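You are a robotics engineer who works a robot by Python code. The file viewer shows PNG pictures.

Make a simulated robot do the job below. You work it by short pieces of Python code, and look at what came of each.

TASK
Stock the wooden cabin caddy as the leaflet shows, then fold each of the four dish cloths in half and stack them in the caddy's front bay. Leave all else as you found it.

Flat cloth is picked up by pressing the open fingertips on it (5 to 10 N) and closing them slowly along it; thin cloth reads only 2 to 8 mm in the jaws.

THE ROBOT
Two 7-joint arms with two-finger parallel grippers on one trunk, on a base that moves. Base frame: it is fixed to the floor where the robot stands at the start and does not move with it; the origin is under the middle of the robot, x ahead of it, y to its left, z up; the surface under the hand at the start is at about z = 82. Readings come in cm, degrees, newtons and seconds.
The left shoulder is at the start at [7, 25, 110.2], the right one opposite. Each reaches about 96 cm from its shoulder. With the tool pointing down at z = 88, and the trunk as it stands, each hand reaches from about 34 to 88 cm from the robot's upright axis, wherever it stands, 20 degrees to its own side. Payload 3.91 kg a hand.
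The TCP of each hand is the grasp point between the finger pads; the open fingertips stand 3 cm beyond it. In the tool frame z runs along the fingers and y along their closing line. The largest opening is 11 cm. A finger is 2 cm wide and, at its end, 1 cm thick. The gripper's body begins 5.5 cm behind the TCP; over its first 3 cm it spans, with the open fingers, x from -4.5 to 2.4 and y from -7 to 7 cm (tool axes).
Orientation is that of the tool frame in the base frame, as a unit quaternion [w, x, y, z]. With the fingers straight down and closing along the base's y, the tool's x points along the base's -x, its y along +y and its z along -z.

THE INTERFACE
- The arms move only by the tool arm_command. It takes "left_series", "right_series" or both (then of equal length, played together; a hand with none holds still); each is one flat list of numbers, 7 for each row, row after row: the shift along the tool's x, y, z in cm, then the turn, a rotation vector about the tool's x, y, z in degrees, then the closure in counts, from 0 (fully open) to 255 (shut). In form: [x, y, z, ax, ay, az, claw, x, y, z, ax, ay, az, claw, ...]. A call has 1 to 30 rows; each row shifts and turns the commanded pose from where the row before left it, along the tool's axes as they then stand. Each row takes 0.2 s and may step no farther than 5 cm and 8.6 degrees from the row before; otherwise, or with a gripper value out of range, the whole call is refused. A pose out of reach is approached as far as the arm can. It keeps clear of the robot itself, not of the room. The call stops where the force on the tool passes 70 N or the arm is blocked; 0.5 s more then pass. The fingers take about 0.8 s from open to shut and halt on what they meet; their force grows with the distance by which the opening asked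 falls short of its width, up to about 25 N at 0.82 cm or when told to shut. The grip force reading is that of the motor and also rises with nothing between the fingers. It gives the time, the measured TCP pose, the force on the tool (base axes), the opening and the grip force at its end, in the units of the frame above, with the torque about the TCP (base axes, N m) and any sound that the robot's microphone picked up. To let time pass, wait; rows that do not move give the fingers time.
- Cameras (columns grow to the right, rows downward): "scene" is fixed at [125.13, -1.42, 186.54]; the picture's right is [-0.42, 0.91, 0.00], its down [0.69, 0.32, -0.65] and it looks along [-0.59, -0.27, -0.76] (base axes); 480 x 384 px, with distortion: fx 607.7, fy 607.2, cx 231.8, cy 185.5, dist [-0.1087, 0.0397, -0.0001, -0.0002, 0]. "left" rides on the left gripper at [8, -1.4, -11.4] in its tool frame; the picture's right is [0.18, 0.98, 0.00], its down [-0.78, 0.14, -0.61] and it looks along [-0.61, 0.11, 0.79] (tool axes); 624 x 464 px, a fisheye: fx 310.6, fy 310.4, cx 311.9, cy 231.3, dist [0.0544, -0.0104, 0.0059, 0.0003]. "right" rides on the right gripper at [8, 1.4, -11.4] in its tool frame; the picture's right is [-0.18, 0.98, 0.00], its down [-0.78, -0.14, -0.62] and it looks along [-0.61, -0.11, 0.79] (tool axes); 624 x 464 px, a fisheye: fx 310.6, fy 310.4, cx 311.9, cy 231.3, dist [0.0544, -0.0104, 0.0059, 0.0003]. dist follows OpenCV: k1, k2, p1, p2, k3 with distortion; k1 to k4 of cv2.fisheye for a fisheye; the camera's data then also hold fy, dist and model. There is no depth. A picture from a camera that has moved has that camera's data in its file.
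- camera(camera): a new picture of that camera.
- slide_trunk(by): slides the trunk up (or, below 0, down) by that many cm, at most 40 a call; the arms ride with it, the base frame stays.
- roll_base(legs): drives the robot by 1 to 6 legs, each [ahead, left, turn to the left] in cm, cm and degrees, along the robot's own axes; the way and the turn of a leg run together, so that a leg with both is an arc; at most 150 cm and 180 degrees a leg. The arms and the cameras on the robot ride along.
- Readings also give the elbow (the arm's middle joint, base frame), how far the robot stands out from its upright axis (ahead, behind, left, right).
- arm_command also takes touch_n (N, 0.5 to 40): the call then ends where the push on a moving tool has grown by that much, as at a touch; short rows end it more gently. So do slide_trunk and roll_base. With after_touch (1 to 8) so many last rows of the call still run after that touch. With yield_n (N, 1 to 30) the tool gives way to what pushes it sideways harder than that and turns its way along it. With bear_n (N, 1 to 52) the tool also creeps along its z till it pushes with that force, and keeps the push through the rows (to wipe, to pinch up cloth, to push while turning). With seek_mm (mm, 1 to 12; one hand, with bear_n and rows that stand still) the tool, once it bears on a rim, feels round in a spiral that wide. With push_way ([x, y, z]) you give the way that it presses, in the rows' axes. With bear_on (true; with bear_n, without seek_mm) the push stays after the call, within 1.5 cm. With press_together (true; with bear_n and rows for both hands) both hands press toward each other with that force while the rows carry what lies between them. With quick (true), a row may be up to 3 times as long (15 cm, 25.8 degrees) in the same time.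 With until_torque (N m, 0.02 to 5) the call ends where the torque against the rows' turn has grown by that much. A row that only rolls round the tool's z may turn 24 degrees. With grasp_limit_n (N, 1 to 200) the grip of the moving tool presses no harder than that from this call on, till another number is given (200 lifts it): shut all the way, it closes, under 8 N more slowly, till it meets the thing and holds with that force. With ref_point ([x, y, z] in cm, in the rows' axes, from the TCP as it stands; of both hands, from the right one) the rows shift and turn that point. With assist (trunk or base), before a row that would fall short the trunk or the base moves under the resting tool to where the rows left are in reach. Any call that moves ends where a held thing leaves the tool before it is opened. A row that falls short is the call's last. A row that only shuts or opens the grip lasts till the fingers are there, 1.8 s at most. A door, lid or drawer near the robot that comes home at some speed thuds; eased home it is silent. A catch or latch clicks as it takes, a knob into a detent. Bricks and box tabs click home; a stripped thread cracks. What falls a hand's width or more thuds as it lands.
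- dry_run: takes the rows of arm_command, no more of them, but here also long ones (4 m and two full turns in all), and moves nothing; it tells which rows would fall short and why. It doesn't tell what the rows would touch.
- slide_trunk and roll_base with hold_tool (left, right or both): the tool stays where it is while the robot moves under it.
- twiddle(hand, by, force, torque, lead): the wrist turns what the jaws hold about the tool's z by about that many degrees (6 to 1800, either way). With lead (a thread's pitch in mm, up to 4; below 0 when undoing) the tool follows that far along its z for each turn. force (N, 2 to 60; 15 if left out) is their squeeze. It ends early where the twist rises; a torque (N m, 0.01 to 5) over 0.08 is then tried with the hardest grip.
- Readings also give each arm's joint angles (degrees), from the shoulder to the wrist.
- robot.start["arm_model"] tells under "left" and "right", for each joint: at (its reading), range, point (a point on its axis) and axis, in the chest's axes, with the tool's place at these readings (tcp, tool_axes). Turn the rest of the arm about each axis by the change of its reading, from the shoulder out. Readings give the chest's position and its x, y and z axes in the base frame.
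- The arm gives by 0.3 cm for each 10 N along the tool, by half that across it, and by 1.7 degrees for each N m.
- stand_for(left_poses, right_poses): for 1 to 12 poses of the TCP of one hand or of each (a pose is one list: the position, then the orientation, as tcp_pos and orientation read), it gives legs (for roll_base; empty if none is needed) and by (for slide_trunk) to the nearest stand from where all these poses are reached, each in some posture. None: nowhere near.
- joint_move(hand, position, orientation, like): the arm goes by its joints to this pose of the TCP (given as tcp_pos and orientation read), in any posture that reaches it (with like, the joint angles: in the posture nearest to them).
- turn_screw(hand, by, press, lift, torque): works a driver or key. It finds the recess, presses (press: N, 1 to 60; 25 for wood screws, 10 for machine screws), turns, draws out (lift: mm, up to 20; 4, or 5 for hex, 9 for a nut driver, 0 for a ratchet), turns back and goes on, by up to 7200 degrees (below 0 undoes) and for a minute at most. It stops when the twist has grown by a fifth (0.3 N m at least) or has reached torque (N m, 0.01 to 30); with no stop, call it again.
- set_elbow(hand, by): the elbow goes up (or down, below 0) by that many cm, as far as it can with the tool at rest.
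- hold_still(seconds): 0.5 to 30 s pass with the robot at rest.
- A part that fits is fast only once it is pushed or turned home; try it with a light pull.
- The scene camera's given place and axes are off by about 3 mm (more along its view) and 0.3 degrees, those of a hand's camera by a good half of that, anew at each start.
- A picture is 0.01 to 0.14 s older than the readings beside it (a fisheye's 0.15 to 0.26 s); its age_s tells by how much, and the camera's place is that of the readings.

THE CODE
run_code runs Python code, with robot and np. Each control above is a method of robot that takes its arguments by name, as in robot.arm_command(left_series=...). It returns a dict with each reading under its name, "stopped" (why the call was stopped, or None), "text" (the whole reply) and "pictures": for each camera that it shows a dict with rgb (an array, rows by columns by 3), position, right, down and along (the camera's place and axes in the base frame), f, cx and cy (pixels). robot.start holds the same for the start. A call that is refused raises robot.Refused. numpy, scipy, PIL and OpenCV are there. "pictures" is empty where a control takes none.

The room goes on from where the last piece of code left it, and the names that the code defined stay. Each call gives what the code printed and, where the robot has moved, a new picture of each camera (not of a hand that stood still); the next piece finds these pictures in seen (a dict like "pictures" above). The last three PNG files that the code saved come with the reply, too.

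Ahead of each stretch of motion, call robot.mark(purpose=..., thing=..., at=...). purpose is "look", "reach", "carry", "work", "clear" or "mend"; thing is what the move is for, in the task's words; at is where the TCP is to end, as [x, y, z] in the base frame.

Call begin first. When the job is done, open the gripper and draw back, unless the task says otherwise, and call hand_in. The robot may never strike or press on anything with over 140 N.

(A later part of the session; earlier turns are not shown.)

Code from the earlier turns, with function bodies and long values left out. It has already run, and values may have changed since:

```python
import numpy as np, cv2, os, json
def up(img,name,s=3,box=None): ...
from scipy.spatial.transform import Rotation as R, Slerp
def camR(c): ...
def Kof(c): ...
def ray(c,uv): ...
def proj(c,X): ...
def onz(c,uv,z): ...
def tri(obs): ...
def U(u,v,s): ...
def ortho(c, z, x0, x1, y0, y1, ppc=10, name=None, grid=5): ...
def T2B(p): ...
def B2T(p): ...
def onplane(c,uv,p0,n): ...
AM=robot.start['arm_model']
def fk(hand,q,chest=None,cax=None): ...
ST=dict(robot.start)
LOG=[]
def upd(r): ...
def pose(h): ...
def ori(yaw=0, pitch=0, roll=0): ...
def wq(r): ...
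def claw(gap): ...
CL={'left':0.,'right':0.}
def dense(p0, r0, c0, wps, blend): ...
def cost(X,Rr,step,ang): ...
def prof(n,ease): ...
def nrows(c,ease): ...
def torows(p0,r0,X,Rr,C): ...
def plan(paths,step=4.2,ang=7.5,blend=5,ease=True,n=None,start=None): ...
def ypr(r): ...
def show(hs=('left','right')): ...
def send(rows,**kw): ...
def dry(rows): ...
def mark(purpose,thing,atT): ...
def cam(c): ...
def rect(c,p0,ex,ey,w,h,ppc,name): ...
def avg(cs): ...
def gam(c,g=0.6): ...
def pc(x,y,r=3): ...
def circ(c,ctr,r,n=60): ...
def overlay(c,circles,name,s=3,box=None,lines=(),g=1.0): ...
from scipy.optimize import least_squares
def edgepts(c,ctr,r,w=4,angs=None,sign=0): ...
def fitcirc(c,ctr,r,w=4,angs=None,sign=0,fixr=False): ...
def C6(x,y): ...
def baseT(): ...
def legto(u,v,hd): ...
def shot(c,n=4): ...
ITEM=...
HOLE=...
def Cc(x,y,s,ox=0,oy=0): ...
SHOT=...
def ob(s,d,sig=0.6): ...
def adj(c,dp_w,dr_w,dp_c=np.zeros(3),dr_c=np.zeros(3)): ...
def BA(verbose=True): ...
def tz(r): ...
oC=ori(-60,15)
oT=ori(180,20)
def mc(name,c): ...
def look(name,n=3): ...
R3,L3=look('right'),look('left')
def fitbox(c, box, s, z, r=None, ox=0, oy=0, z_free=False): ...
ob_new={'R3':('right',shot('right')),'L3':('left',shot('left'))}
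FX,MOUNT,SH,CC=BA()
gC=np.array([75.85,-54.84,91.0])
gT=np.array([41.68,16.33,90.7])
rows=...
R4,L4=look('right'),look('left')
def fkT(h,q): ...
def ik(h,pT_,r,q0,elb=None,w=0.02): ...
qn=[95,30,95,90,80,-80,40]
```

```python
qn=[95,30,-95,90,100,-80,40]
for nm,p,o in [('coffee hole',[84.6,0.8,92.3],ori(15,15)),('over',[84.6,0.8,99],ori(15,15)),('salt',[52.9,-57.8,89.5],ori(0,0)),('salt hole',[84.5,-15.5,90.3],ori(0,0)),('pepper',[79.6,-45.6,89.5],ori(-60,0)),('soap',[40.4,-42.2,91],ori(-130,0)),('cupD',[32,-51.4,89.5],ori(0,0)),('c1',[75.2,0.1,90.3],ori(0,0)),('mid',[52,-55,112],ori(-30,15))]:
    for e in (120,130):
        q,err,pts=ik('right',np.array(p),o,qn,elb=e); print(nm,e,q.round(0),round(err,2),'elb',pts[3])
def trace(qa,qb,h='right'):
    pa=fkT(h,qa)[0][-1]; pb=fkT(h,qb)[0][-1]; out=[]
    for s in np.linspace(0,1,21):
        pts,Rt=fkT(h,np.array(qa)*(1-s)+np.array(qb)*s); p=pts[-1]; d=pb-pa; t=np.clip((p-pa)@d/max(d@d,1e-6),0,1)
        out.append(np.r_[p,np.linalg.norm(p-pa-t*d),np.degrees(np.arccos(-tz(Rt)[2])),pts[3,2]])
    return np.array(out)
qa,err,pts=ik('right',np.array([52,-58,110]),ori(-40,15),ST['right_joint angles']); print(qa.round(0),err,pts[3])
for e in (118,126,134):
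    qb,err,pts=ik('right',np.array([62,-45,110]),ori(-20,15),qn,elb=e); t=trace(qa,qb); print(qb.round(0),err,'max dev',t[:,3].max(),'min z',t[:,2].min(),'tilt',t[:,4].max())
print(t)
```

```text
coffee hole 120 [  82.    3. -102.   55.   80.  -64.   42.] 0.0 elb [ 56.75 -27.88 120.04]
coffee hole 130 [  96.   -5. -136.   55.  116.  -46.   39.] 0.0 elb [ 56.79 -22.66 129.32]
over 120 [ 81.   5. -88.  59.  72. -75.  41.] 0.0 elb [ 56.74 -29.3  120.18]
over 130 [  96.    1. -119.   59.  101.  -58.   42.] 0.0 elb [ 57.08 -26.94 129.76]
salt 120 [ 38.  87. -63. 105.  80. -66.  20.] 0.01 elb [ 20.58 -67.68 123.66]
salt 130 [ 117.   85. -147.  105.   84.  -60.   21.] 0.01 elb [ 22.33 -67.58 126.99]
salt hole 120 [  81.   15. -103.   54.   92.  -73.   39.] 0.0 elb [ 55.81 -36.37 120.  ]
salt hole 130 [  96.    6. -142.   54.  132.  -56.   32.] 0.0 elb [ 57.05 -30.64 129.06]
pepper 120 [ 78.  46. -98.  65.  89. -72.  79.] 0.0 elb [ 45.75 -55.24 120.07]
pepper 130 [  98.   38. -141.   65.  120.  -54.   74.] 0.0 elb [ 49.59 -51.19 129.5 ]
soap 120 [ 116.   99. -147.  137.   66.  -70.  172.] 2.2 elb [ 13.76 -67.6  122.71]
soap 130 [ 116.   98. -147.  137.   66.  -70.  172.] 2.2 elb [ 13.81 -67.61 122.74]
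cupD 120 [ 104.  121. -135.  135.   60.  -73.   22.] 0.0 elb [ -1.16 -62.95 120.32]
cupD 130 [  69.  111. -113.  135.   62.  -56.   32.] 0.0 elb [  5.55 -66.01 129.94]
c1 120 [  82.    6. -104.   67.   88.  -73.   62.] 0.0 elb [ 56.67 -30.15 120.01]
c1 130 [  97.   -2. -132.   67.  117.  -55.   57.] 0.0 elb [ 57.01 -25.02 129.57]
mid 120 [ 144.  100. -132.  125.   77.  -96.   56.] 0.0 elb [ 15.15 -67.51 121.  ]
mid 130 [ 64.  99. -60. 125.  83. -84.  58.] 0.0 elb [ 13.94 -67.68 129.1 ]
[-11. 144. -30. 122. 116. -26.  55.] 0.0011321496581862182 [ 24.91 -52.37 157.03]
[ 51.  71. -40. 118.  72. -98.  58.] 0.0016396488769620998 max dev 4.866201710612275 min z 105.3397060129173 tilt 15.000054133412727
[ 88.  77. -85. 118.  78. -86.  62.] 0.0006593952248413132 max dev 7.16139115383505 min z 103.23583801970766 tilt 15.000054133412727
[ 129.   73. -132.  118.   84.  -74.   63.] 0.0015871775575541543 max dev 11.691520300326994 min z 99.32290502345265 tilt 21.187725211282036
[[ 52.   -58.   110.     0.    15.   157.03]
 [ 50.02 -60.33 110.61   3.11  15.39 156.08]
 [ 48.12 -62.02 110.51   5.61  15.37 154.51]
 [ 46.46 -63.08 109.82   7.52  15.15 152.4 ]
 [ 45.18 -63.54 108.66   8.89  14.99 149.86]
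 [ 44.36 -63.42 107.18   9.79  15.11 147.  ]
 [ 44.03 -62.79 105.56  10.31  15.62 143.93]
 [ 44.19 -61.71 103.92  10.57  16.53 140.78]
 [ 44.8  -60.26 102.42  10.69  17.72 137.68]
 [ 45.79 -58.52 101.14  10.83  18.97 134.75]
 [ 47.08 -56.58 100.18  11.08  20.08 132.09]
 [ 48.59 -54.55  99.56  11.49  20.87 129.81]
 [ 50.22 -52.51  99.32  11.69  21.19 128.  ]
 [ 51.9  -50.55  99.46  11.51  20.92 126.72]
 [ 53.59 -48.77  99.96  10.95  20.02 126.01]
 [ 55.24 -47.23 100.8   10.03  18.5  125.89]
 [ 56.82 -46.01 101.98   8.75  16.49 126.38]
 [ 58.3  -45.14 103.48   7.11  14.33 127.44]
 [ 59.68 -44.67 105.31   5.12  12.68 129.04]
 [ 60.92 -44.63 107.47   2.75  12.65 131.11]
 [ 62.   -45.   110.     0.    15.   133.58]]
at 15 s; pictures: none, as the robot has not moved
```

```python
send({'left':[[0,0,0,0,0,0,255.]],'right':[[0,0,0,0,0,0,255.]]},grasp_limit_n=20); show()
GR={h:(B2T(pose(h)[0]),pose(h)[1]) for h in('left','right')}
def rz(a): return R.from_euler('z',a,degrees=True)
R4,L4=look('right'),look('left')
overlay(R4,[([75.85,-54.84,93.36],2.66),([75.85,-54.84,82.3],2.6)],'r.png',3.2,(170,30,470,300)); overlay(L4,[([41.68,16.33,93.02],2.62),([41.68,16.33,82.3],2.6)],'l.png',3.2,(170,30,470,300))
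oR=GR['right'][1]
best=[]
for a in ([72,-54,108],[66,-54,110],[60,-54,111],[55,-52,112]):
    q0=np.array(ST['right_joint angles'])
    for s in np.linspace(0,1,8)[1:]:
        q0,err,pts=ik('right',GR['right'][0]*(1-s)+np.array(a)*s,rz(15*s)*oR,q0,w=0.2)
    for b in ([64,-42,110],[70,-30,110],[76,-16,108],[80,-6,106]):
        for e in (116,122,128):
            qb,err,pts=ik('right',np.array(b),rz(55)*oR,qn,elb=e); t=trace(q0,qb)
            L_=np.linalg.norm(np.diff(t[:,:3],axis=0),axis=1).sum()
            print(a,q0.round(0),b,e,qb.round(0),'dev %.1f minz %.1f tilt %.0f len %.0f'%(t[:,3].max(),t[:,2].min(),t[:,4].max(),L_))
```

```text
left T [41.65 16.3  90.74] ypr [-179.66   20.06   -0.12] gap 5.33 gF 19.3 F [ 0.16 -1.23  0.2 ] elb [ 45.63  49.79 124.61] q [88.7, 46.1, -122.3, 130.4, -92.1, 67.6, 81.1]
right T [ 75.8  -54.78  91.54] ypr [-60.15  15.07  -0.04] gap 5.33 gF 18.1 F [-0.56 -0.22  0.7 ] elb [ 48.64 -49.5  138.09] q [-66.1, 146.7, 8.3, 78.0, 120.9, -33.2, 80.9]
t 16.2 base T [10.19 -3.  ] head 0.1 chest z 126.26 stopped None
[72, -54, 108] [-41. 140.   5.  93. 118. -43.  65.] [64, -42, 110] 116 [ 51.  66. -39. 116.  71. -99.  45.] dev 18.7 minz 105.1 tilt 15 len 47
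[72, -54, 108] [-41. 140.   5.  93. 118. -43.  65.] [64, -42, 110] 122 [ 71.  72. -64. 116.  77. -89.  48.] dev 21.4 minz 104.6 tilt 16 len 54
[72, -54, 108] [-41. 140.   5.  93. 118. -43.  65.] [64, -42, 110] 128 [ 98.  73. -96. 116.  81. -80.  49.] dev 24.9 minz 102.7 tilt 18 len 64
[72, -54, 108] [-41. 140.   5.  93. 118. -43.  65.] [70, -30, 110] 116 [  66.   49.  -56.  109.   67. -101.   56.] dev 20.8 minz 99.4 tilt 15 len 69
[72, -54, 108] [-41. 140.   5.  93. 118. -43.  65.] [70, -30, 110] 122 [ 80.  53. -73. 109.  74. -92.  59.] dev 21.8 minz 99.1 tilt 16 len 72
[72, -54, 108] [-41. 140.   5.  93. 118. -43.  65.] [70, -30, 110] 128 [ 94.  54. -92. 109.  79. -83.  61.] dev 23.1 minz 98.4 tilt 17 len 76
[72, -54, 108] [-41. 140.   5.  93. 118. -43.  65.] [76, -16, 108] 116 [  72.   29.  -65.   94.   61. -100.   62.] dev 23.4 minz 91.6 tilt 16 len 95
[72, -54, 108] [-41. 140.   5.  93. 118. -43.  65.] [76, -16, 108] 122 [ 83.  32. -80.  94.  70. -91.  66.] dev 23.8 minz 91.8 tilt 16 len 96
[72, -54, 108] [-41. 140.   5.  93. 118. -43.  65.] [76, -16, 108] 128 [ 93.  32. -94.  94.  78. -82.  69.] dev 24.2 minz 91.6 tilt 20 len 97
[72, -54, 108] [-41. 140.   5.  93. 118. -43.  65.] [80, -6, 106] 116 [ 74.  14. -68.  79.  57. -97.  62.] dev 26.4 minz 85.4 tilt 16 len 115
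[72, -54, 108] [-41. 140.   5.  93. 118. -43.  65.] [80, -6, 106] 122 [ 84.  17. -83.  79.  69. -88.  67.] dev 26.4 minz 85.8 tilt 19 len 115
[72, -54, 108] [-41. 140.   5.  93. 118. -43.  65.] [80, -6, 106] 128 [ 93.  17. -97.  79.  80. -79.  69.] dev 26.5 minz 85.6 tilt 24 len 115
[66, -54, 110] [-30. 140.  -3. 104. 116. -41.  68.] [64, -42, 110] 116 [ 51.  66. -39. 116.  71. -99.  45.] dev 12.7 minz 105.7 tilt 15 len 38
[66, -54, 110] [-30. 140.  -3. 104. 116. -41.  68.] [64, -42, 110] 122 [ 71.  72. -64. 116.  77. -89.  48.] dev 15.3 minz 105.1 tilt 15 len 44
[66, -54, 110] [-30. 140.  -3. 104. 116. -41.  68.] [64, -42, 110] 128 [ 98.  73. -96. 116.  81. -80.  49.] dev 18.6 minz 103.3 tilt 16 len 53
[66, -54, 110] [-30. 140.  -3. 104. 116. -41.  68.] [70, -30, 110] 116 [  66.   49.  -56.  109.   67. -101.   56.] dev 14.6 minz 100.6 tilt 15 len 58
[66, -54, 110] [-30. 140.  -3. 104. 116. -41.  68.] [70, -30, 110] 122 [ 80.  53. -73. 109.  74. -92.  59.] dev 15.7 minz 100.2 tilt 15 len 61
[66, -54, 110] [-30. 140.  -3. 104. 116. -41.  68.] [70, -30, 110] 128 [ 94.  54. -92. 109.  79. -83.  61.] dev 16.9 minz 99.5 tilt 16 len 65
[66, -54, 110] [-30. 140.  -3. 104. 116. -41.  68.] [76, -16, 108] 116 [  72.   29.  -65.   94.   61. -100.   62.] dev 17.2 minz 93.6 tilt 15 len 82
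[66, -54, 110] [-30. 140.  -3. 104. 116. -41.  68.] [76, -16, 108] 122 [ 83.  32. -80.  94.  70. -91.  66.] dev 17.4 minz 93.7 tilt 16 len 83
[66, -54, 110] [-30. 140.  -3. 104. 116. -41.  68.] [76, -16, 108] 128 [ 93.  32. -94.  94.  78. -82.  69.] dev 17.8 minz 93.4 tilt 21 len 84
[66, -54, 110] [-30. 140.  -3. 104. 116. -41.  68.] [80, -6, 106] 116 [ 74.  14. -68.  79.  57. -97.  62.] dev 21.6 minz 88.0 tilt 16 len 100
[66, -54, 110] [-30. 140.  -3. 104. 116. -41.  68.] [80, -6, 106] 122 [ 84.  17. -83.  79.  69. -88.  67.] dev 21.3 minz 88.2 tilt 20 len 101
[66, -54, 110] [-30. 140.  -3. 104. 116. -41.  68.] [80, -6, 106] 128 [ 93.  17. -97.  79.  80. -79.  69.] dev 21.5 minz 88.0 tilt 25 len 101
[60, -54, 111] [-20. 141. -12. 114. 114. -37.  70.] [64, -42, 110] 116 [ 51.  66. -39. 116.  71. -99.  45.] dev 7.8 minz 106.2 tilt 15 len 30
[60, -54, 111] [-20. 141. -12. 114. 114. -37.  70.] [64, -42, 110] 122 [ 71.  72. -64. 116.  77. -89.  48.] dev 10.4 minz 105.4 tilt 15 len 37
[60, -54, 111] [-20. 141. -12. 114. 114. -37.  70.] [64, -42, 110] 128 [ 98.  73. -96. 116.  81. -80.  49.] dev 13.4 minz 103.6 tilt 16 len 45
[60, -54, 111] [-20. 141. -12. 114. 114. -37.  70.] [70, -30, 110] 116 [  66.   49.  -56.  109.   67. -101.   56.] dev 9.8 minz 101.4 tilt 15 len 50
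[60, -54, 111] [-20. 141. -12. 114. 114. -37.  70.] [70, -30, 110] 122 [ 80.  53. -73. 109.  74. -92.  59.] dev 10.9 minz 101.0 tilt 15 len 53
[60, -54, 111] [-20. 141. -12. 114. 114. -37.  70.] [70, -30, 110] 128 [ 94.  54. -92. 109.  79. -83.  61.] dev 12.0 minz 100.2 tilt 17 len 56
[60, -54, 111] [-20. 141. -12. 114. 114. -37.  70.] [76, -16, 108] 116 [  72.   29.  -65.   94.   61. -100.   62.] dev 15.4 minz 95.1 tilt 15 len 72
[60, -54, 111] [-20. 141. -12. 114. 114. -37.  70.] [76, -16, 108] 122 [ 83.  32. -80.  94.  70. -91.  66.] dev 15.4 minz 95.1 tilt 17 len 73
[60, -54, 111] [-20. 141. -12. 114. 114. -37.  70.] [76, -16, 108] 128 [ 93.  32. -94.  94.  78. -82.  69.] dev 15.6 minz 94.7 tilt 21 len 75
[60, -54, 111] [-20. 141. -12. 114. 114. -37.  70.] [80, -6, 106] 116 [ 74.  14. -68.  79.  57. -97.  62.] dev 20.3 minz 90.0 tilt 15 len 90
[60, -54, 111] [-20. 141. -12. 114. 114. -37.  70.] [80, -6, 106] 122 [ 84.  17. -83.  79.  69. -88.  67.] dev 20.1 minz 90.1 tilt 20 len 90
[60, -54, 111] [-20. 141. -12. 114. 114. -37.  70.] [80, -6, 106] 128 [ 93.  17. -97.  79.  80. -79.  69.] dev 20.1 minz 89.8 tilt 25 len 91
[55, -52, 112] [-13. 145. -18. 123. 112. -34.  73.] [64, -42, 110] 116 [ 51.  66. -39. 116.  71. -99.  45.] dev 5.5 minz 107.0 tilt 15 len 27
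[55, -52, 112] [-13. 145. -18. 123. 112. -34.  73.] [64, -42, 110] 122 [ 71.  72. -64. 116.  77. -89.  48.] dev 8.0 minz 106.0 tilt 15 len 33
[55, -52, 112] [-13. 145. -18. 123. 112. -34.  73.] [64, -42, 110] 128 [ 98.  73. -96. 116.  81. -80.  49.] dev 10.9 minz 104.1 tilt 16 len 41
[55, -52, 112] [-13. 145. -18. 123. 112. -34.  73.] [70, -30, 110] 116 [  66.   49.  -56.  109.   67. -101.   56.] dev 9.2 minz 102.6 tilt 15 len 46
[55, -52, 112] [-13. 145. -18. 123. 112. -34.  73.] [70, -30, 110] 122 [ 80.  53. -73. 109.  74. -92.  59.] dev 9.7 minz 102.1 tilt 15 len 49
[55, -52, 112] [-13. 145. -18. 123. 112. -34.  73.] [70, -30, 110] 128 [ 94.  54. -92. 109.  79. -83.  61.] dev 10.4 minz 101.2 tilt 18 len 52
[55, -52, 112] [-13. 145. -18. 123. 112. -34.  73.] [76, -16, 108] 116 [  72.   29.  -65.   94.   61. -100.   62.] dev 15.0 minz 96.7 tilt 15 len 67
[55, -52, 112] [-13. 145. -18. 123. 112. -34.  73.] [76, -16, 108] 122 [ 83.  32. -80.  94.  70. -91.  66.] dev 15.0 minz 96.6 tilt 17 len 68
[55, -52, 112] [-13. 145. -18. 123. 112. -34.  73.] [76, -16, 108] 128 [ 93.  32. -94.  94.  78. -82.  69.] dev 15.0 minz 96.3 tilt 22 len 69
[55, -52, 112] [-13. 145. -18. 123. 112. -34.  73.] [80, -6, 106] 116 [ 74.  14. -68.  79.  57. -97.  62.] dev 20.0 minz 92.1 tilt 16 len 84
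[55, -52, 112] [-13. 145. -18. 123. 112. -34.  73.] [80, -6, 106] 122 [ 84.  17. -83.  79.  69. -88.  67.] dev 19.7 minz 92.0 tilt 20 len 85
[55, -52, 112] [-13. 145. -18. 123. 112. -34.  73.] [80, -6, 106] 128 [ 93.  17. -97.  79.  80. -79.  69.] dev 19.5 minz 91.7 tilt 25 len 85
at 16 s; pictures: scene, right, left, r.png, l.png
```

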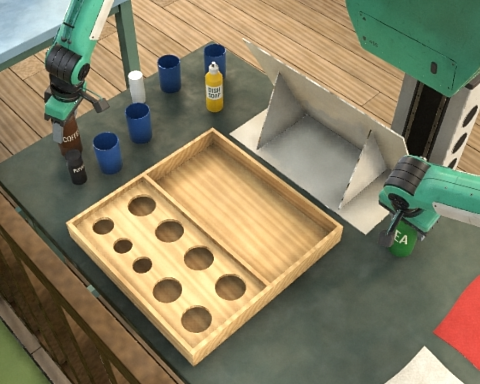

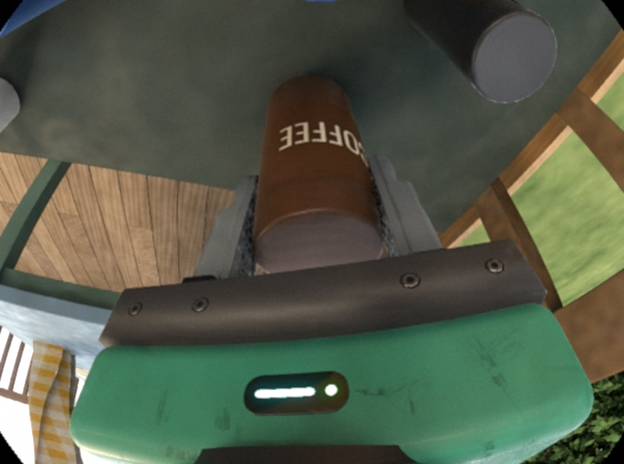

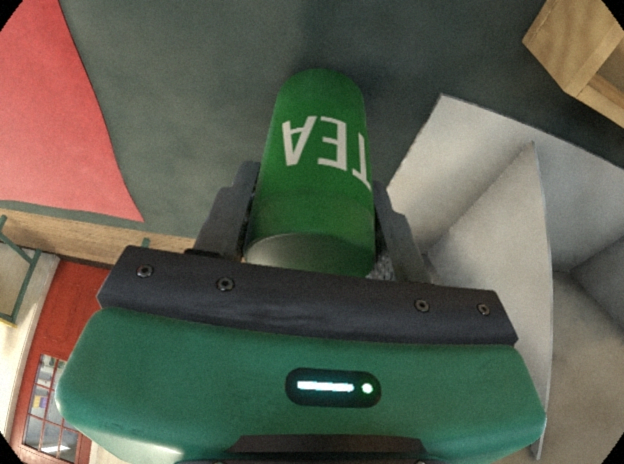

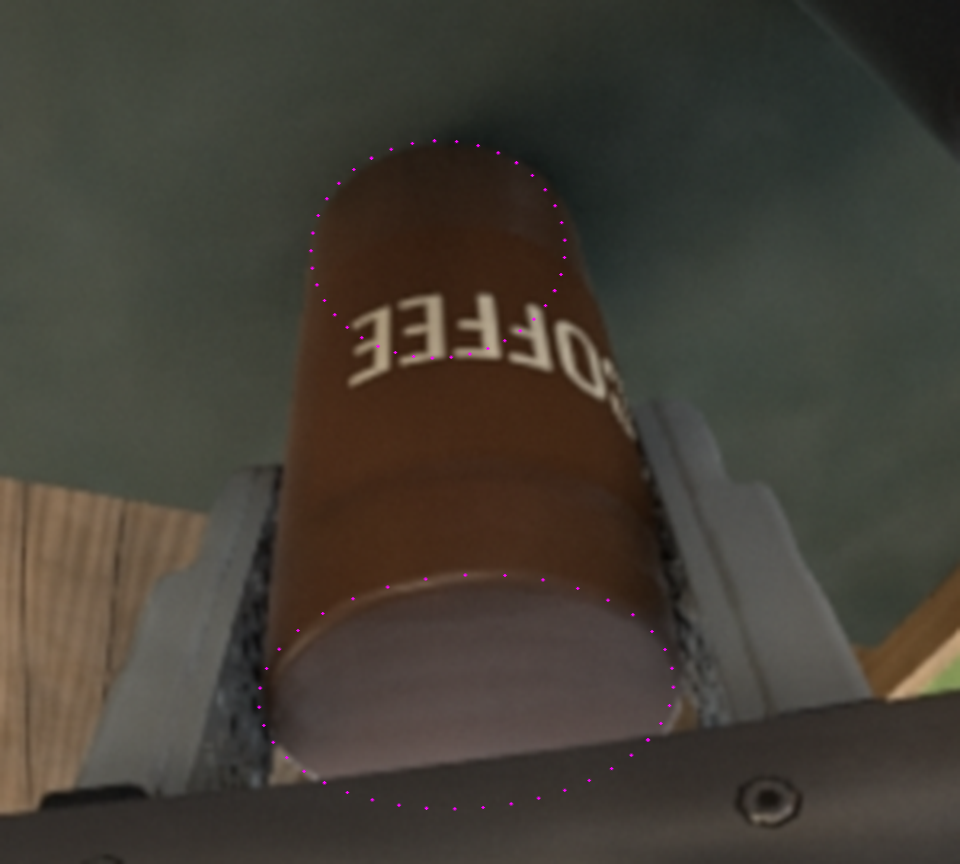

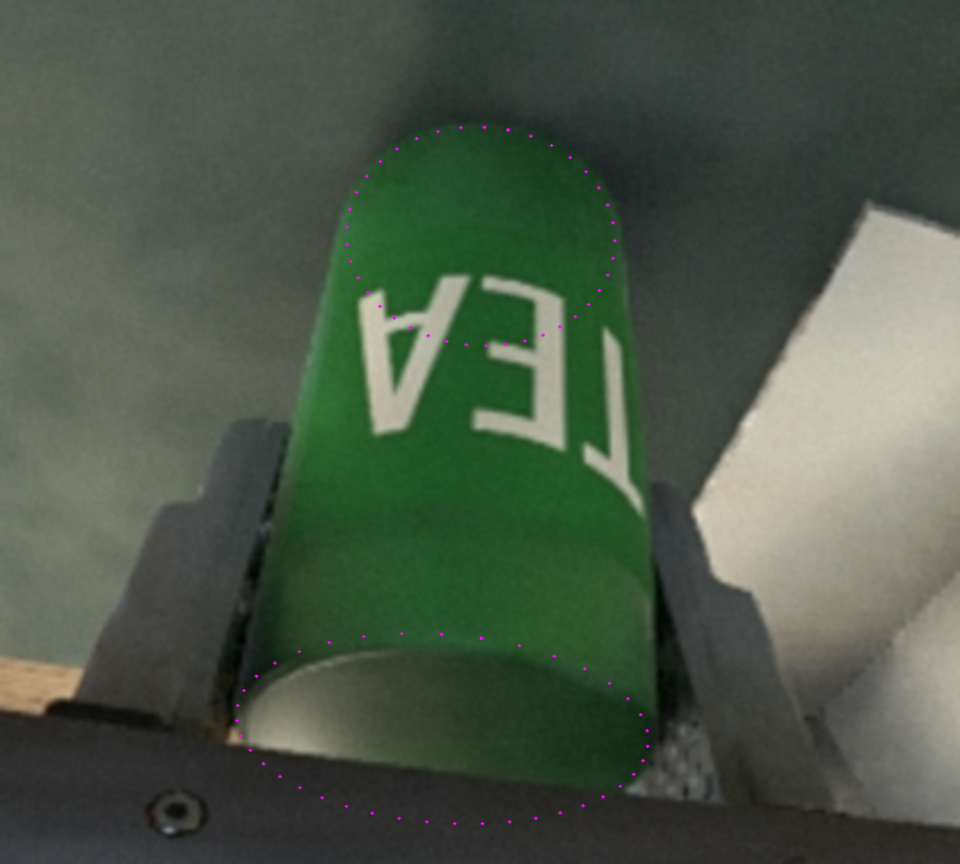

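```python
for k in ITEM: ITEM[k]=(FX[k].copy(),ITEM[k][1])
for k in HOLE: HOLE[k]=(FX['h_'+k].copy(),HOLE[k][1])
oL=GR['left'][1]; hT=HOLE['tea'][0]
hov=np.array([hT[0],hT[1],90.74+(87.4-82.3)])
paths={'left':[([44,16.5,98],oL),([58,13,103],rz(-60)*oL),([76,-2,102],rz(-140)*oL),(hov+[0,0,3],rz(-162)*oL),(hov,rz(-162)*oL)],
       'right':[([75,-54.5,103],oR),([58,-54,113],rz(15)*oR)]}
rows=plan(paths,ang=8.0); d=dry(rows)
if d.get('every row is in reach') is not None or 'every row' in d['text']:
    mark('carry','tea',hov); send(rows); show()
    L5=look('left'); overlay(L5,list(HOLE.values()),'l.png',2.3)
```

```text
25 rows: every row is in reach
left T [84.55 -7.79 95.84] ypr [18.45 19.82 -0.51] gap 5.33 gF 18.8 F [-0.26  0.11 -0.8 ] elb [ 56.78  19.05 124.71] q [88.8, -1.9, -110.2, 56.3, -100.1, 67.9, -98.1]
right T [ 57.89 -54.05 112.84] ypr [-45.13  15.31   0.16] gap 5.33 gF 18.6 F [ 0.   0.  -1.3] elb [ 22.11 -62.12 146.51] q [-8.1, 121.5, -4.7, 117.7, 96.8, -59.9, 76.5]
t 22.3 base T [10.2 -3. ] head 0.1 chest z 126.17 stopped None
at 22 s; pictures: scene, right, left, l.png
```

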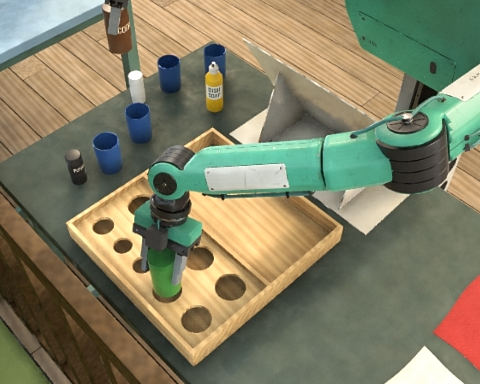

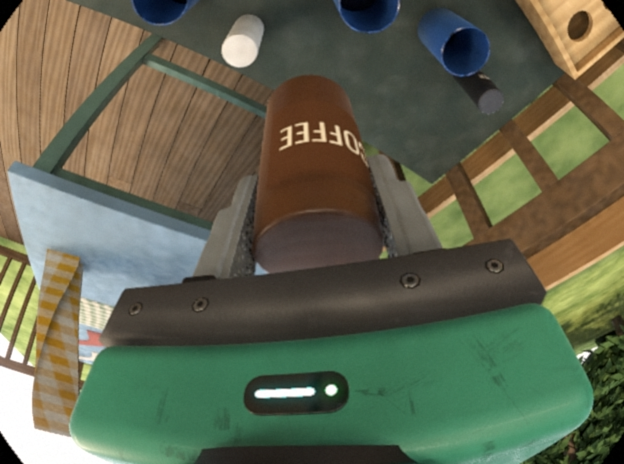

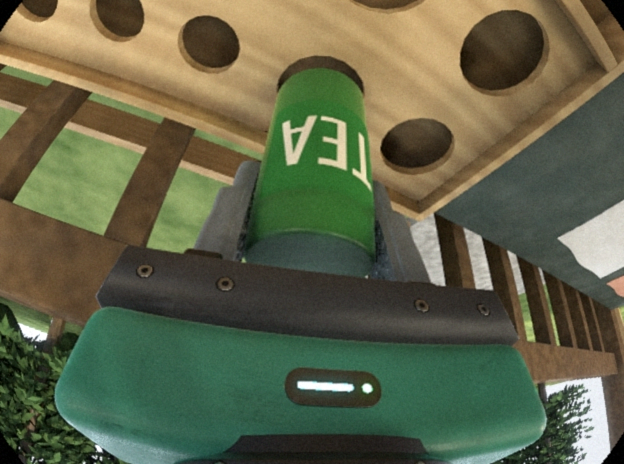

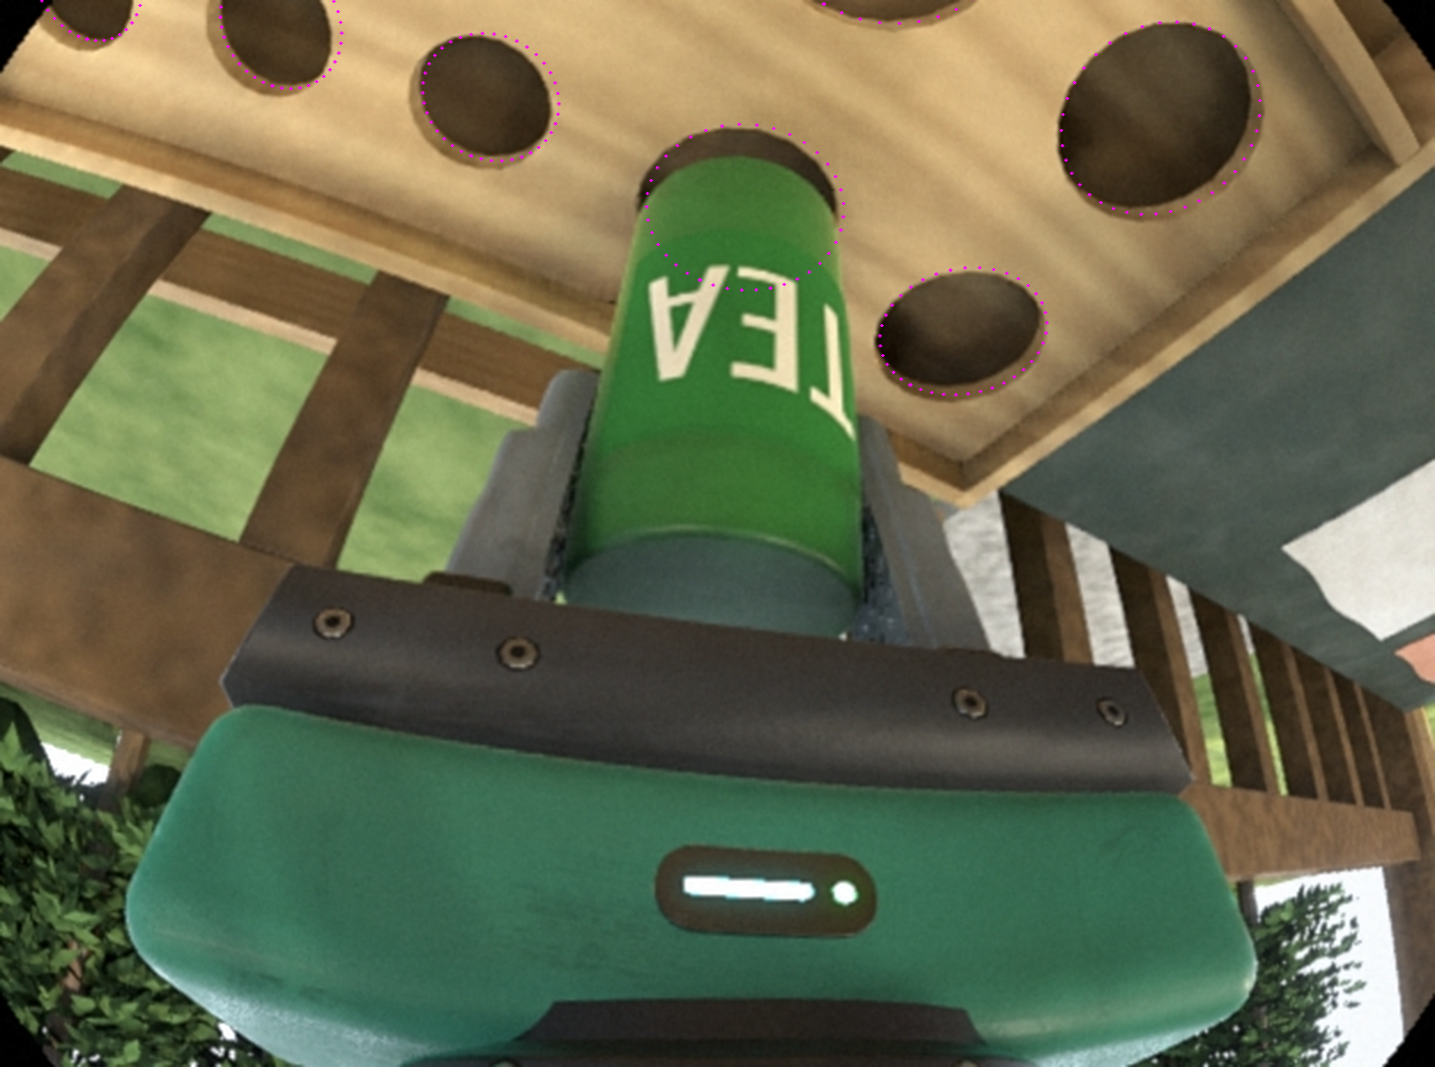

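```python
def holefit(c,names,hide=None,w=6,th=0.5,fitr=False,verbose=True):
    cp=B2T(c['position']); off=np.zeros(3); dr=0.
    H,W=c['rgb'].shape[:2]
    for it in range(3):
        data=[]
        for k in names:
            ctr,r_=HOLE[k]; ctr=ctr+off; a0=np.arctan2(cp[1]-ctr[1],cp[0]-ctr[0])
            for angs,dz in ((a0+np.radians(np.arange(-70,71,7)),0),(a0+np.pi+np.radians(np.arange(-60,61,10)),-th)):
                q,m=edgepts(c,ctr+[0,0,dz],r_+dr,w if it==0 else 3,angs,1)
                ok=(q[:,0]>6)&(q[:,0]<W-6)&(q[:,1]>4)&(m>0.45*np.median(m))&(m>6)&(np.hypot(q[:,0]-312,q[:,1]-231)<355)
                if hide is not None: ok&=~hide(q,k,dz)
                if ok.sum(): data.append((k,dz,q[ok]))
        def f(p):
            o=[]
            for k,dz,q in data:
                ctr,r_=HOLE[k]; X=B2T(onz(c,q,ctr[2]+p[2]+dz)); o.append(np.hypot(X[:,0]-ctr[0]-p[0],X[:,1]-ctr[1]-p[1])-r_-p[3])
            return np.concatenate(o+[[p[2]*0.05]])
        s=least_squares(f,np.r_[off,dr],loss='cauchy',f_scale=0.04); off=s.x[:3]; dr=s.x[3]
    if verbose: print('hole offset',off,'dr',round(dr,3),'n',len(s.fun),'med',round(float(np.median(np.abs(s.fun))),3))
    return off,dr
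off,dr=holefit(L5,['salt','pepper','coffee','c1','tea'],hide=lambda q,k,dz:np.full(len(q),k=='tea' and dz<0))
def foot(c,ctr,r_,span=70,w=5):
    cp=B2T(c['position']); a0=np.arctan2(cp[1]-ctr[1],cp[0]-ctr[0])
    return fitcirc(c,ctr,r_,w=w,angs=a0+np.radians(np.arange(-span,span+1,5)),fixr=True)
def carried(h,pt):
    p0,r0=GR[h]; p,r=pose(h); return B2T(p+(r*r0.inv()).apply(T2B(np.array(pt)-p0)))
ft=carried('left',[41.68,16.3,82.3]); print('foot by model',ft, foot(L5,ft,2.68), 'before lift',foot(L4,[41.68,16.3,82.3],2.68))
print('hole',HOLE['tea'][0]+off)
overlay(L5,[(v[0]+off,v[1]+dr) for v in HOLE.values()]+[(foot(L5,ft,2.68)[0],2.68)],'l.png',3.2,(150,0,580,240))
up(shot('scene')['rgb'],'s.png',8,(110,230,250,350))
```

```text
hole offset [ 0.07 -0.16  0.22] dr -0.015 n 144 med 0.02
foot by model [84.51 -7.86 87.4 ] (array([84.47, -7.87, 87.4 ]), 2.68, 0.016993084754870935) before lift (array([41.69, 16.31, 82.3 ]), 2.68, 0.016706067455846796)
hole [84.59 -7.85 85.81]
at 22 s; pictures: l.png, s.png
```

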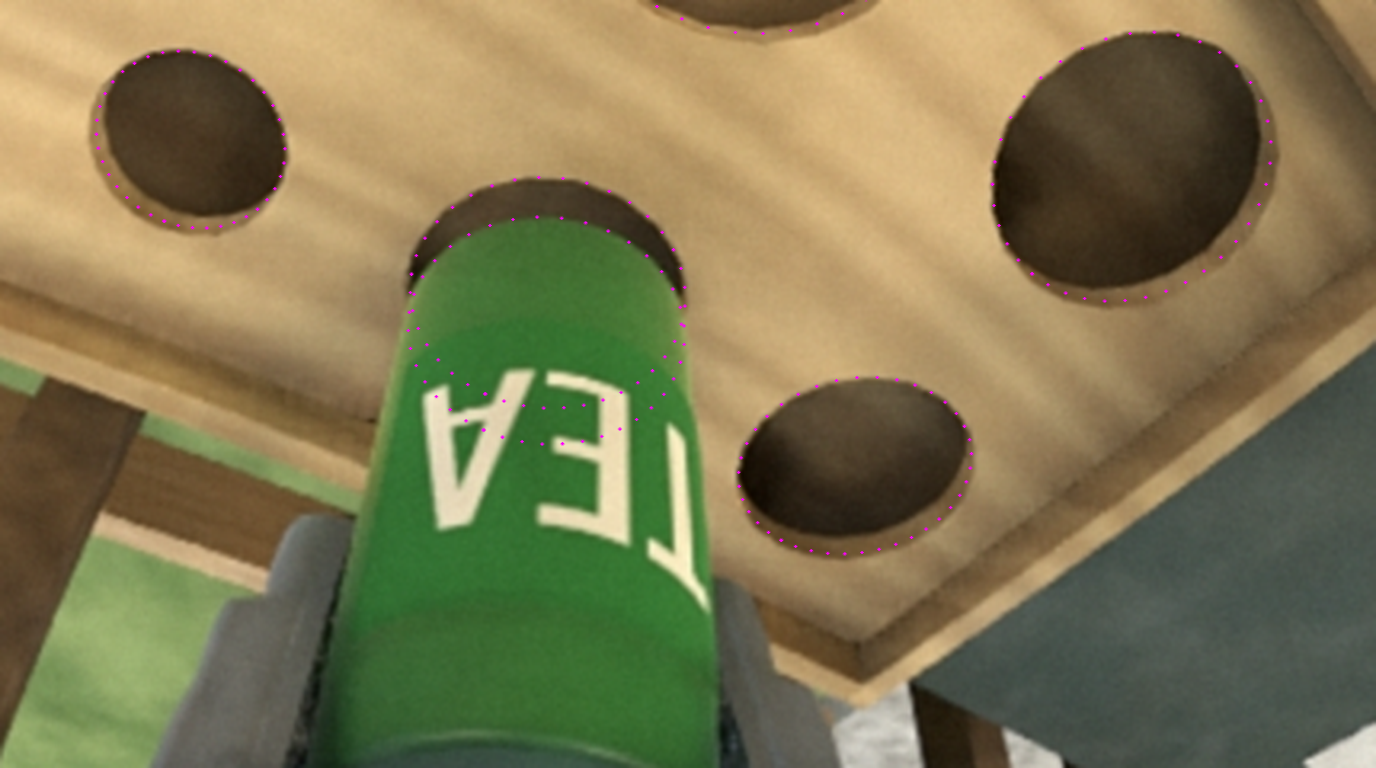

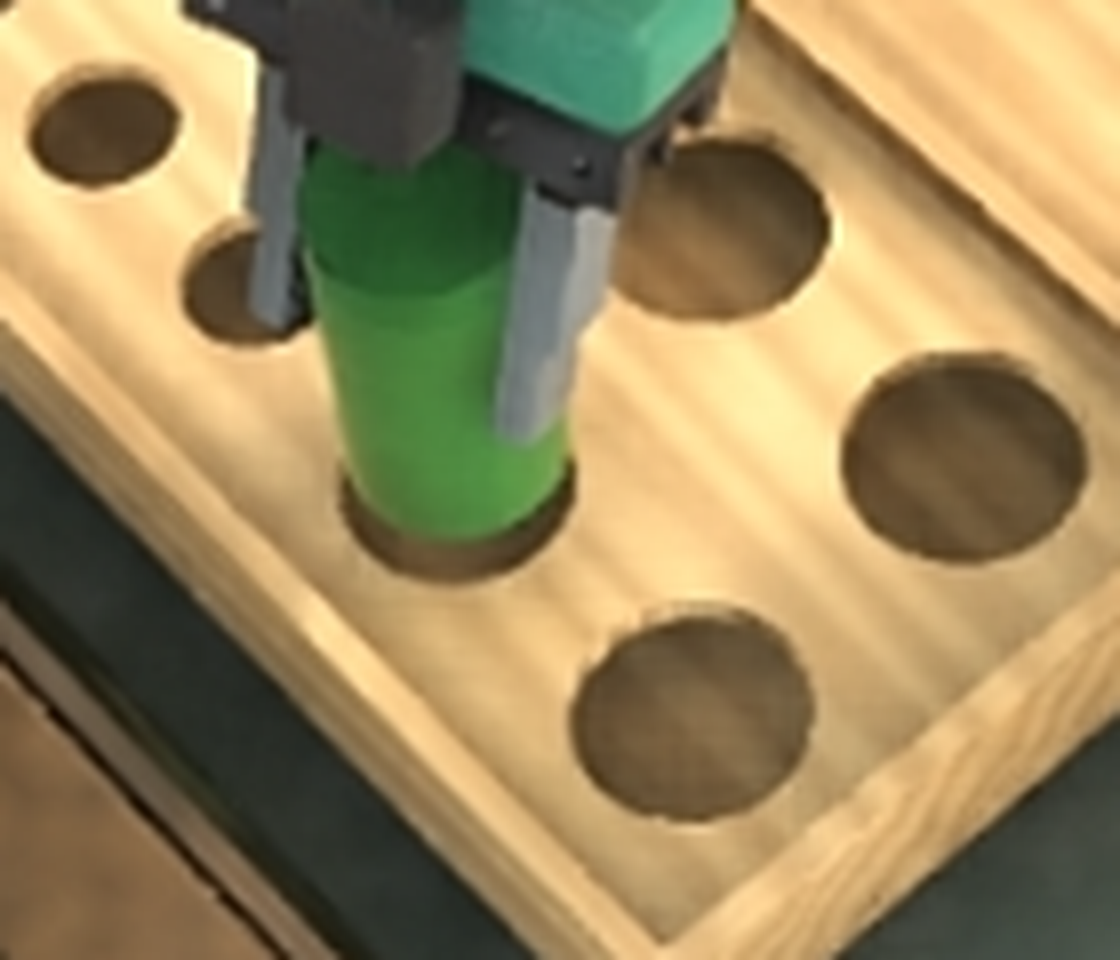

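```python
def rel(h,dT,c=None):
    r=pose(h)[1]; return [float(x) for x in r.inv().apply(T2B(dT))]+[0.,0.,0.,float(CL[h] if c is None else c)]
def lower(h,dxy,depth,touch=4):
    rows=[rel(h,[dxy[0],dxy[1],-0.4])]; d=depth-0.4
    while d>1.5: rows.append(rel(h,[0,0,-0.5])); d-=0.5
    while d>0: rows.append(rel(h,[0,0,-0.3])); d-=0.3
    return send({h:rows},touch_n=touch)
mark('carry','tea',[84.68,-7.77,91.6])
r=lower('left',[0.13,0.02],4.9); show(['left']); print('foot',carried('left',[41.68,16.3,82.3])); print(r['text'][:400])
```

```text
STOP: stopped in row 11 (left hand): the force on the tool changed by as much as was asked; the commanded pose now lies on the row's line, as far along as the tool got
left T [84.68 -7.74 91.83] ypr [18.45 19.71 -0.52] gap 5.33 gF 19.3 F [-0.22  0.02 -0.6 ] elb [ 56.49  18.18 122.2 ] q [85.3, -3.2, -111.5, 52.9, -101.5, 65.3, -98.4]
t 25.0 base T [10.2 -3. ] head 0.1 chest z 126.17 stopped stopped in row 11 (left hand): the force on the tool changed by as much as was asked; the commanded pose now lies on the row's line, as far along as the tool got
foot [84.62 -7.82 83.39]
t: 25.0
left_tcp_pos: [75.95, -38.24, 91.83]
left_orientation: [0.171, 0.027, 0.985, -0.009]
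left_ft_force: [-0.2, 0.1, -0.6]
left_ft_torque: [-0.02, -0.01, 0.0]
left_finger_gap: 5.33
left_gripper_force: 19.3
left_joint angles: [85.3, -3.2, -111.5, 52.9, -101.5, 65.3, -98.4]
left_elbow: [59.22, -3.79, 122.2]
right_tcp_pos: [34.1, -71.52, 112.85]
right_orientation: [0.112, 0.544, 0.828, -0.072]
rig
at 25 s; pictures: scene, left
```

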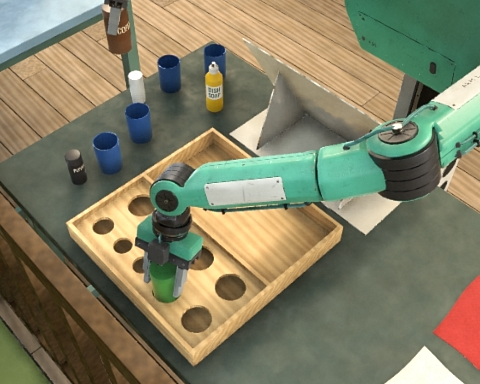

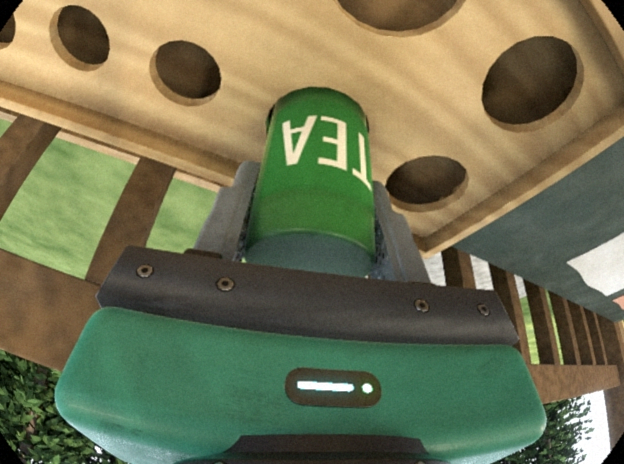

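```python
def release(h,gap):
    return send({h:[[0,0,0,0,0,0,claw(gap)]]})
p,o=pose('left'); p=B2T(p)
mark('clear','tea',[50,30,110])
CL0=CL['left']; CL['left']=claw(7.2)
rows=plan({'left':[(p-tz(o)*9,o),([68,8,108],ori(15,10),claw(9)),([50,30,110],ori(10,0),claw(9))]})
rows['left']=[[0,0,0,0,0,0,claw(7.2)]]+rows['left']
dry(rows); send(rows); show()
q0=np.array(ST['right_joint angles'])
for b in ([64,-42,111],[68,-36,110],[72,-28,110]):
    for e in (116,120,124):
        qb,err,pts=ik('right',np.array(b),rz(45)*oR,qn,elb=e); t=trace(q0,qb)
        print(b,e,qb.round(0),'dev %.1f minz %.1f tilt %.0f len %.0f'%(t[:,3].max(),t[:,2].min(),t[:,4].max(),np.linalg.norm(np.diff(t[:,:3],axis=0),axis=1).sum()),pts[3])
```

```text
17 rows: every row is in reach
left T [ 50.07  30.07 110.09] ypr [9.68 0.11 0.01] gap 9.05 gF 0.1 F [ 0.06  0.13 -0.3 ] elb [ 28.21  60.21 129.89] q [110.7, 75.2, -107.1, 133.8, -84.4, 88.5, -112.7]
right T [ 57.93 -53.96 112.91] ypr [-45.13  15.31   0.16] gap 5.33 gF 18.5 F [ 0.04 -0.09 -1.5 ] elb [ 22.22 -62.19 146.41] q [-8.5, 121.5, -4.5, 117.4, 96.9, -59.9, 76.3]
t 29.4 base T [10.2 -3. ] head 0.1 chest z 126.18 stopped None
[64, -42, 111] 116 [  53.   64.  -40.  116.   70. -103.   55.] dev 4.7 minz 108.2 tilt 16 len 23 [ 32.87 -63.33 116.48]
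[64, -42, 111] 120 [ 65.  69. -55. 116.  74. -96.  57.] dev 5.2 minz 107.9 tilt 16 len 25 [ 32.23 -64.47 120.46]
[64, -42, 111] 124 [ 80.  71. -73. 116.  77. -90.  59.] dev 6.1 minz 107.2 tilt 16 len 28 [ 31.77 -65.06 124.31]
[68, -36, 110] 116 [  62.   56.  -51.  112.   67. -102.   61.] dev 7.1 minz 105.4 tilt 16 len 33 [ 38.9  -59.95 116.38]
[68, -36, 110] 120 [ 72.  59. -64. 112.  71. -96.  63.] dev 7.4 minz 105.1 tilt 16 len 34 [ 38.54 -61.13 120.31]
[68, -36, 110] 124 [ 83.  61. -78. 112.  75. -90.  65.] dev 7.9 minz 104.6 tilt 16 len 36 [ 38.27 -61.77 124.19]
[72, -28, 110] 116 [  69.   44.  -58.  105.   64. -104.   66.] dev 9.7 minz 102.8 tilt 16 len 45 [ 45.53 -54.23 116.33]
[72, -28, 110] 120 [ 76.  47. -69. 105.  69. -98.  69.] dev 9.8 minz 102.7 tilt 16 len 45 [ 45.4  -55.52 120.24]
[72, -28, 110] 124 [ 85.  48. -80. 105.  74. -92.  71.] dev 10.0 minz 102.4 tilt 16 len 46 [ 45.25 -56.23 124.15]
at 29 s; pictures: scene, left
```

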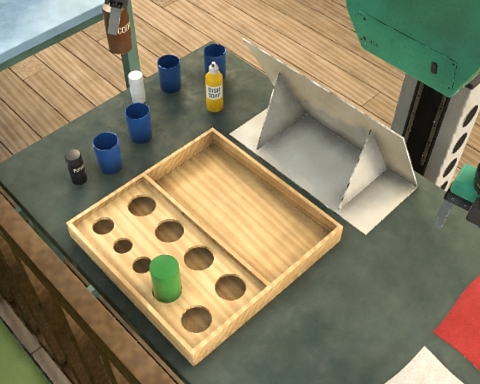

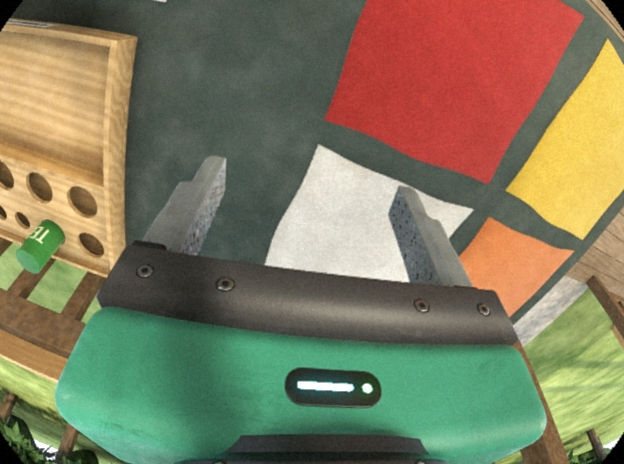

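```python
hC=HOLE['coffee'][0]; hov=np.array([hC[0],hC[1],91.54+(87.4-82.3)])
mark('carry','coffee',hov)
b=np.array([66,-39,111.]); qb,err,pts=ik('right',b,rz(42)*oR,qn,elb=122); print(qb)
r=upd(robot.joint_move(hand='right',position=[float(x) for x in T2B(b)],orientation=wq(rz(42)*oR),like=[float(x) for x in qb])); show(['right'])
rows=plan({'right':[([76,-10,106],rz(68)*oR),(hov+[-1,0,6],rz(75)*oR),(hov+[0,0,2.5],rz(75)*oR),(hov,rz(75)*oR)]})
d=dry(rows)
if 'every row is in reach' in d['text']:
    send(rows); show(['right'])
    R5=look('right'); overlay(R5,list(HOLE.values()),'r.png',2.3)
```

```text
[ 75.35  64.72 -67.28 114.    74.34 -94.77  64.36]
right T [ 65.98 -38.99 110.93] ypr [-18.34  14.98  -0.19] gap 5.33 gF 18.2 F [-0.11  0.28 -1.8 ] elb [ 35.57 -63.26 121.72] q [73.7, 64.6, -64.9, 114.7, 73.9, -96.1, 64.8]
t 34.0 base T [10.2 -3. ] head 0.1 chest z 126.16 stopped None
14 rows: every row is in reach
right T [84.47  0.85 96.82] ypr [15.15 15.31 -0.07] gap 5.33 gF 18.4 F [-0.19 -0.07 -1.3 ] elb [ 55.68 -29.25 115.59] q [74.0, 4.9, -78.2, 60.0, 61.2, -78.7, 39.4]
t 37.8 base T [10.2 -3. ] head 0.1 chest z 126.21 stopped None
at 38 s; pictures: scene, right, r.png
```

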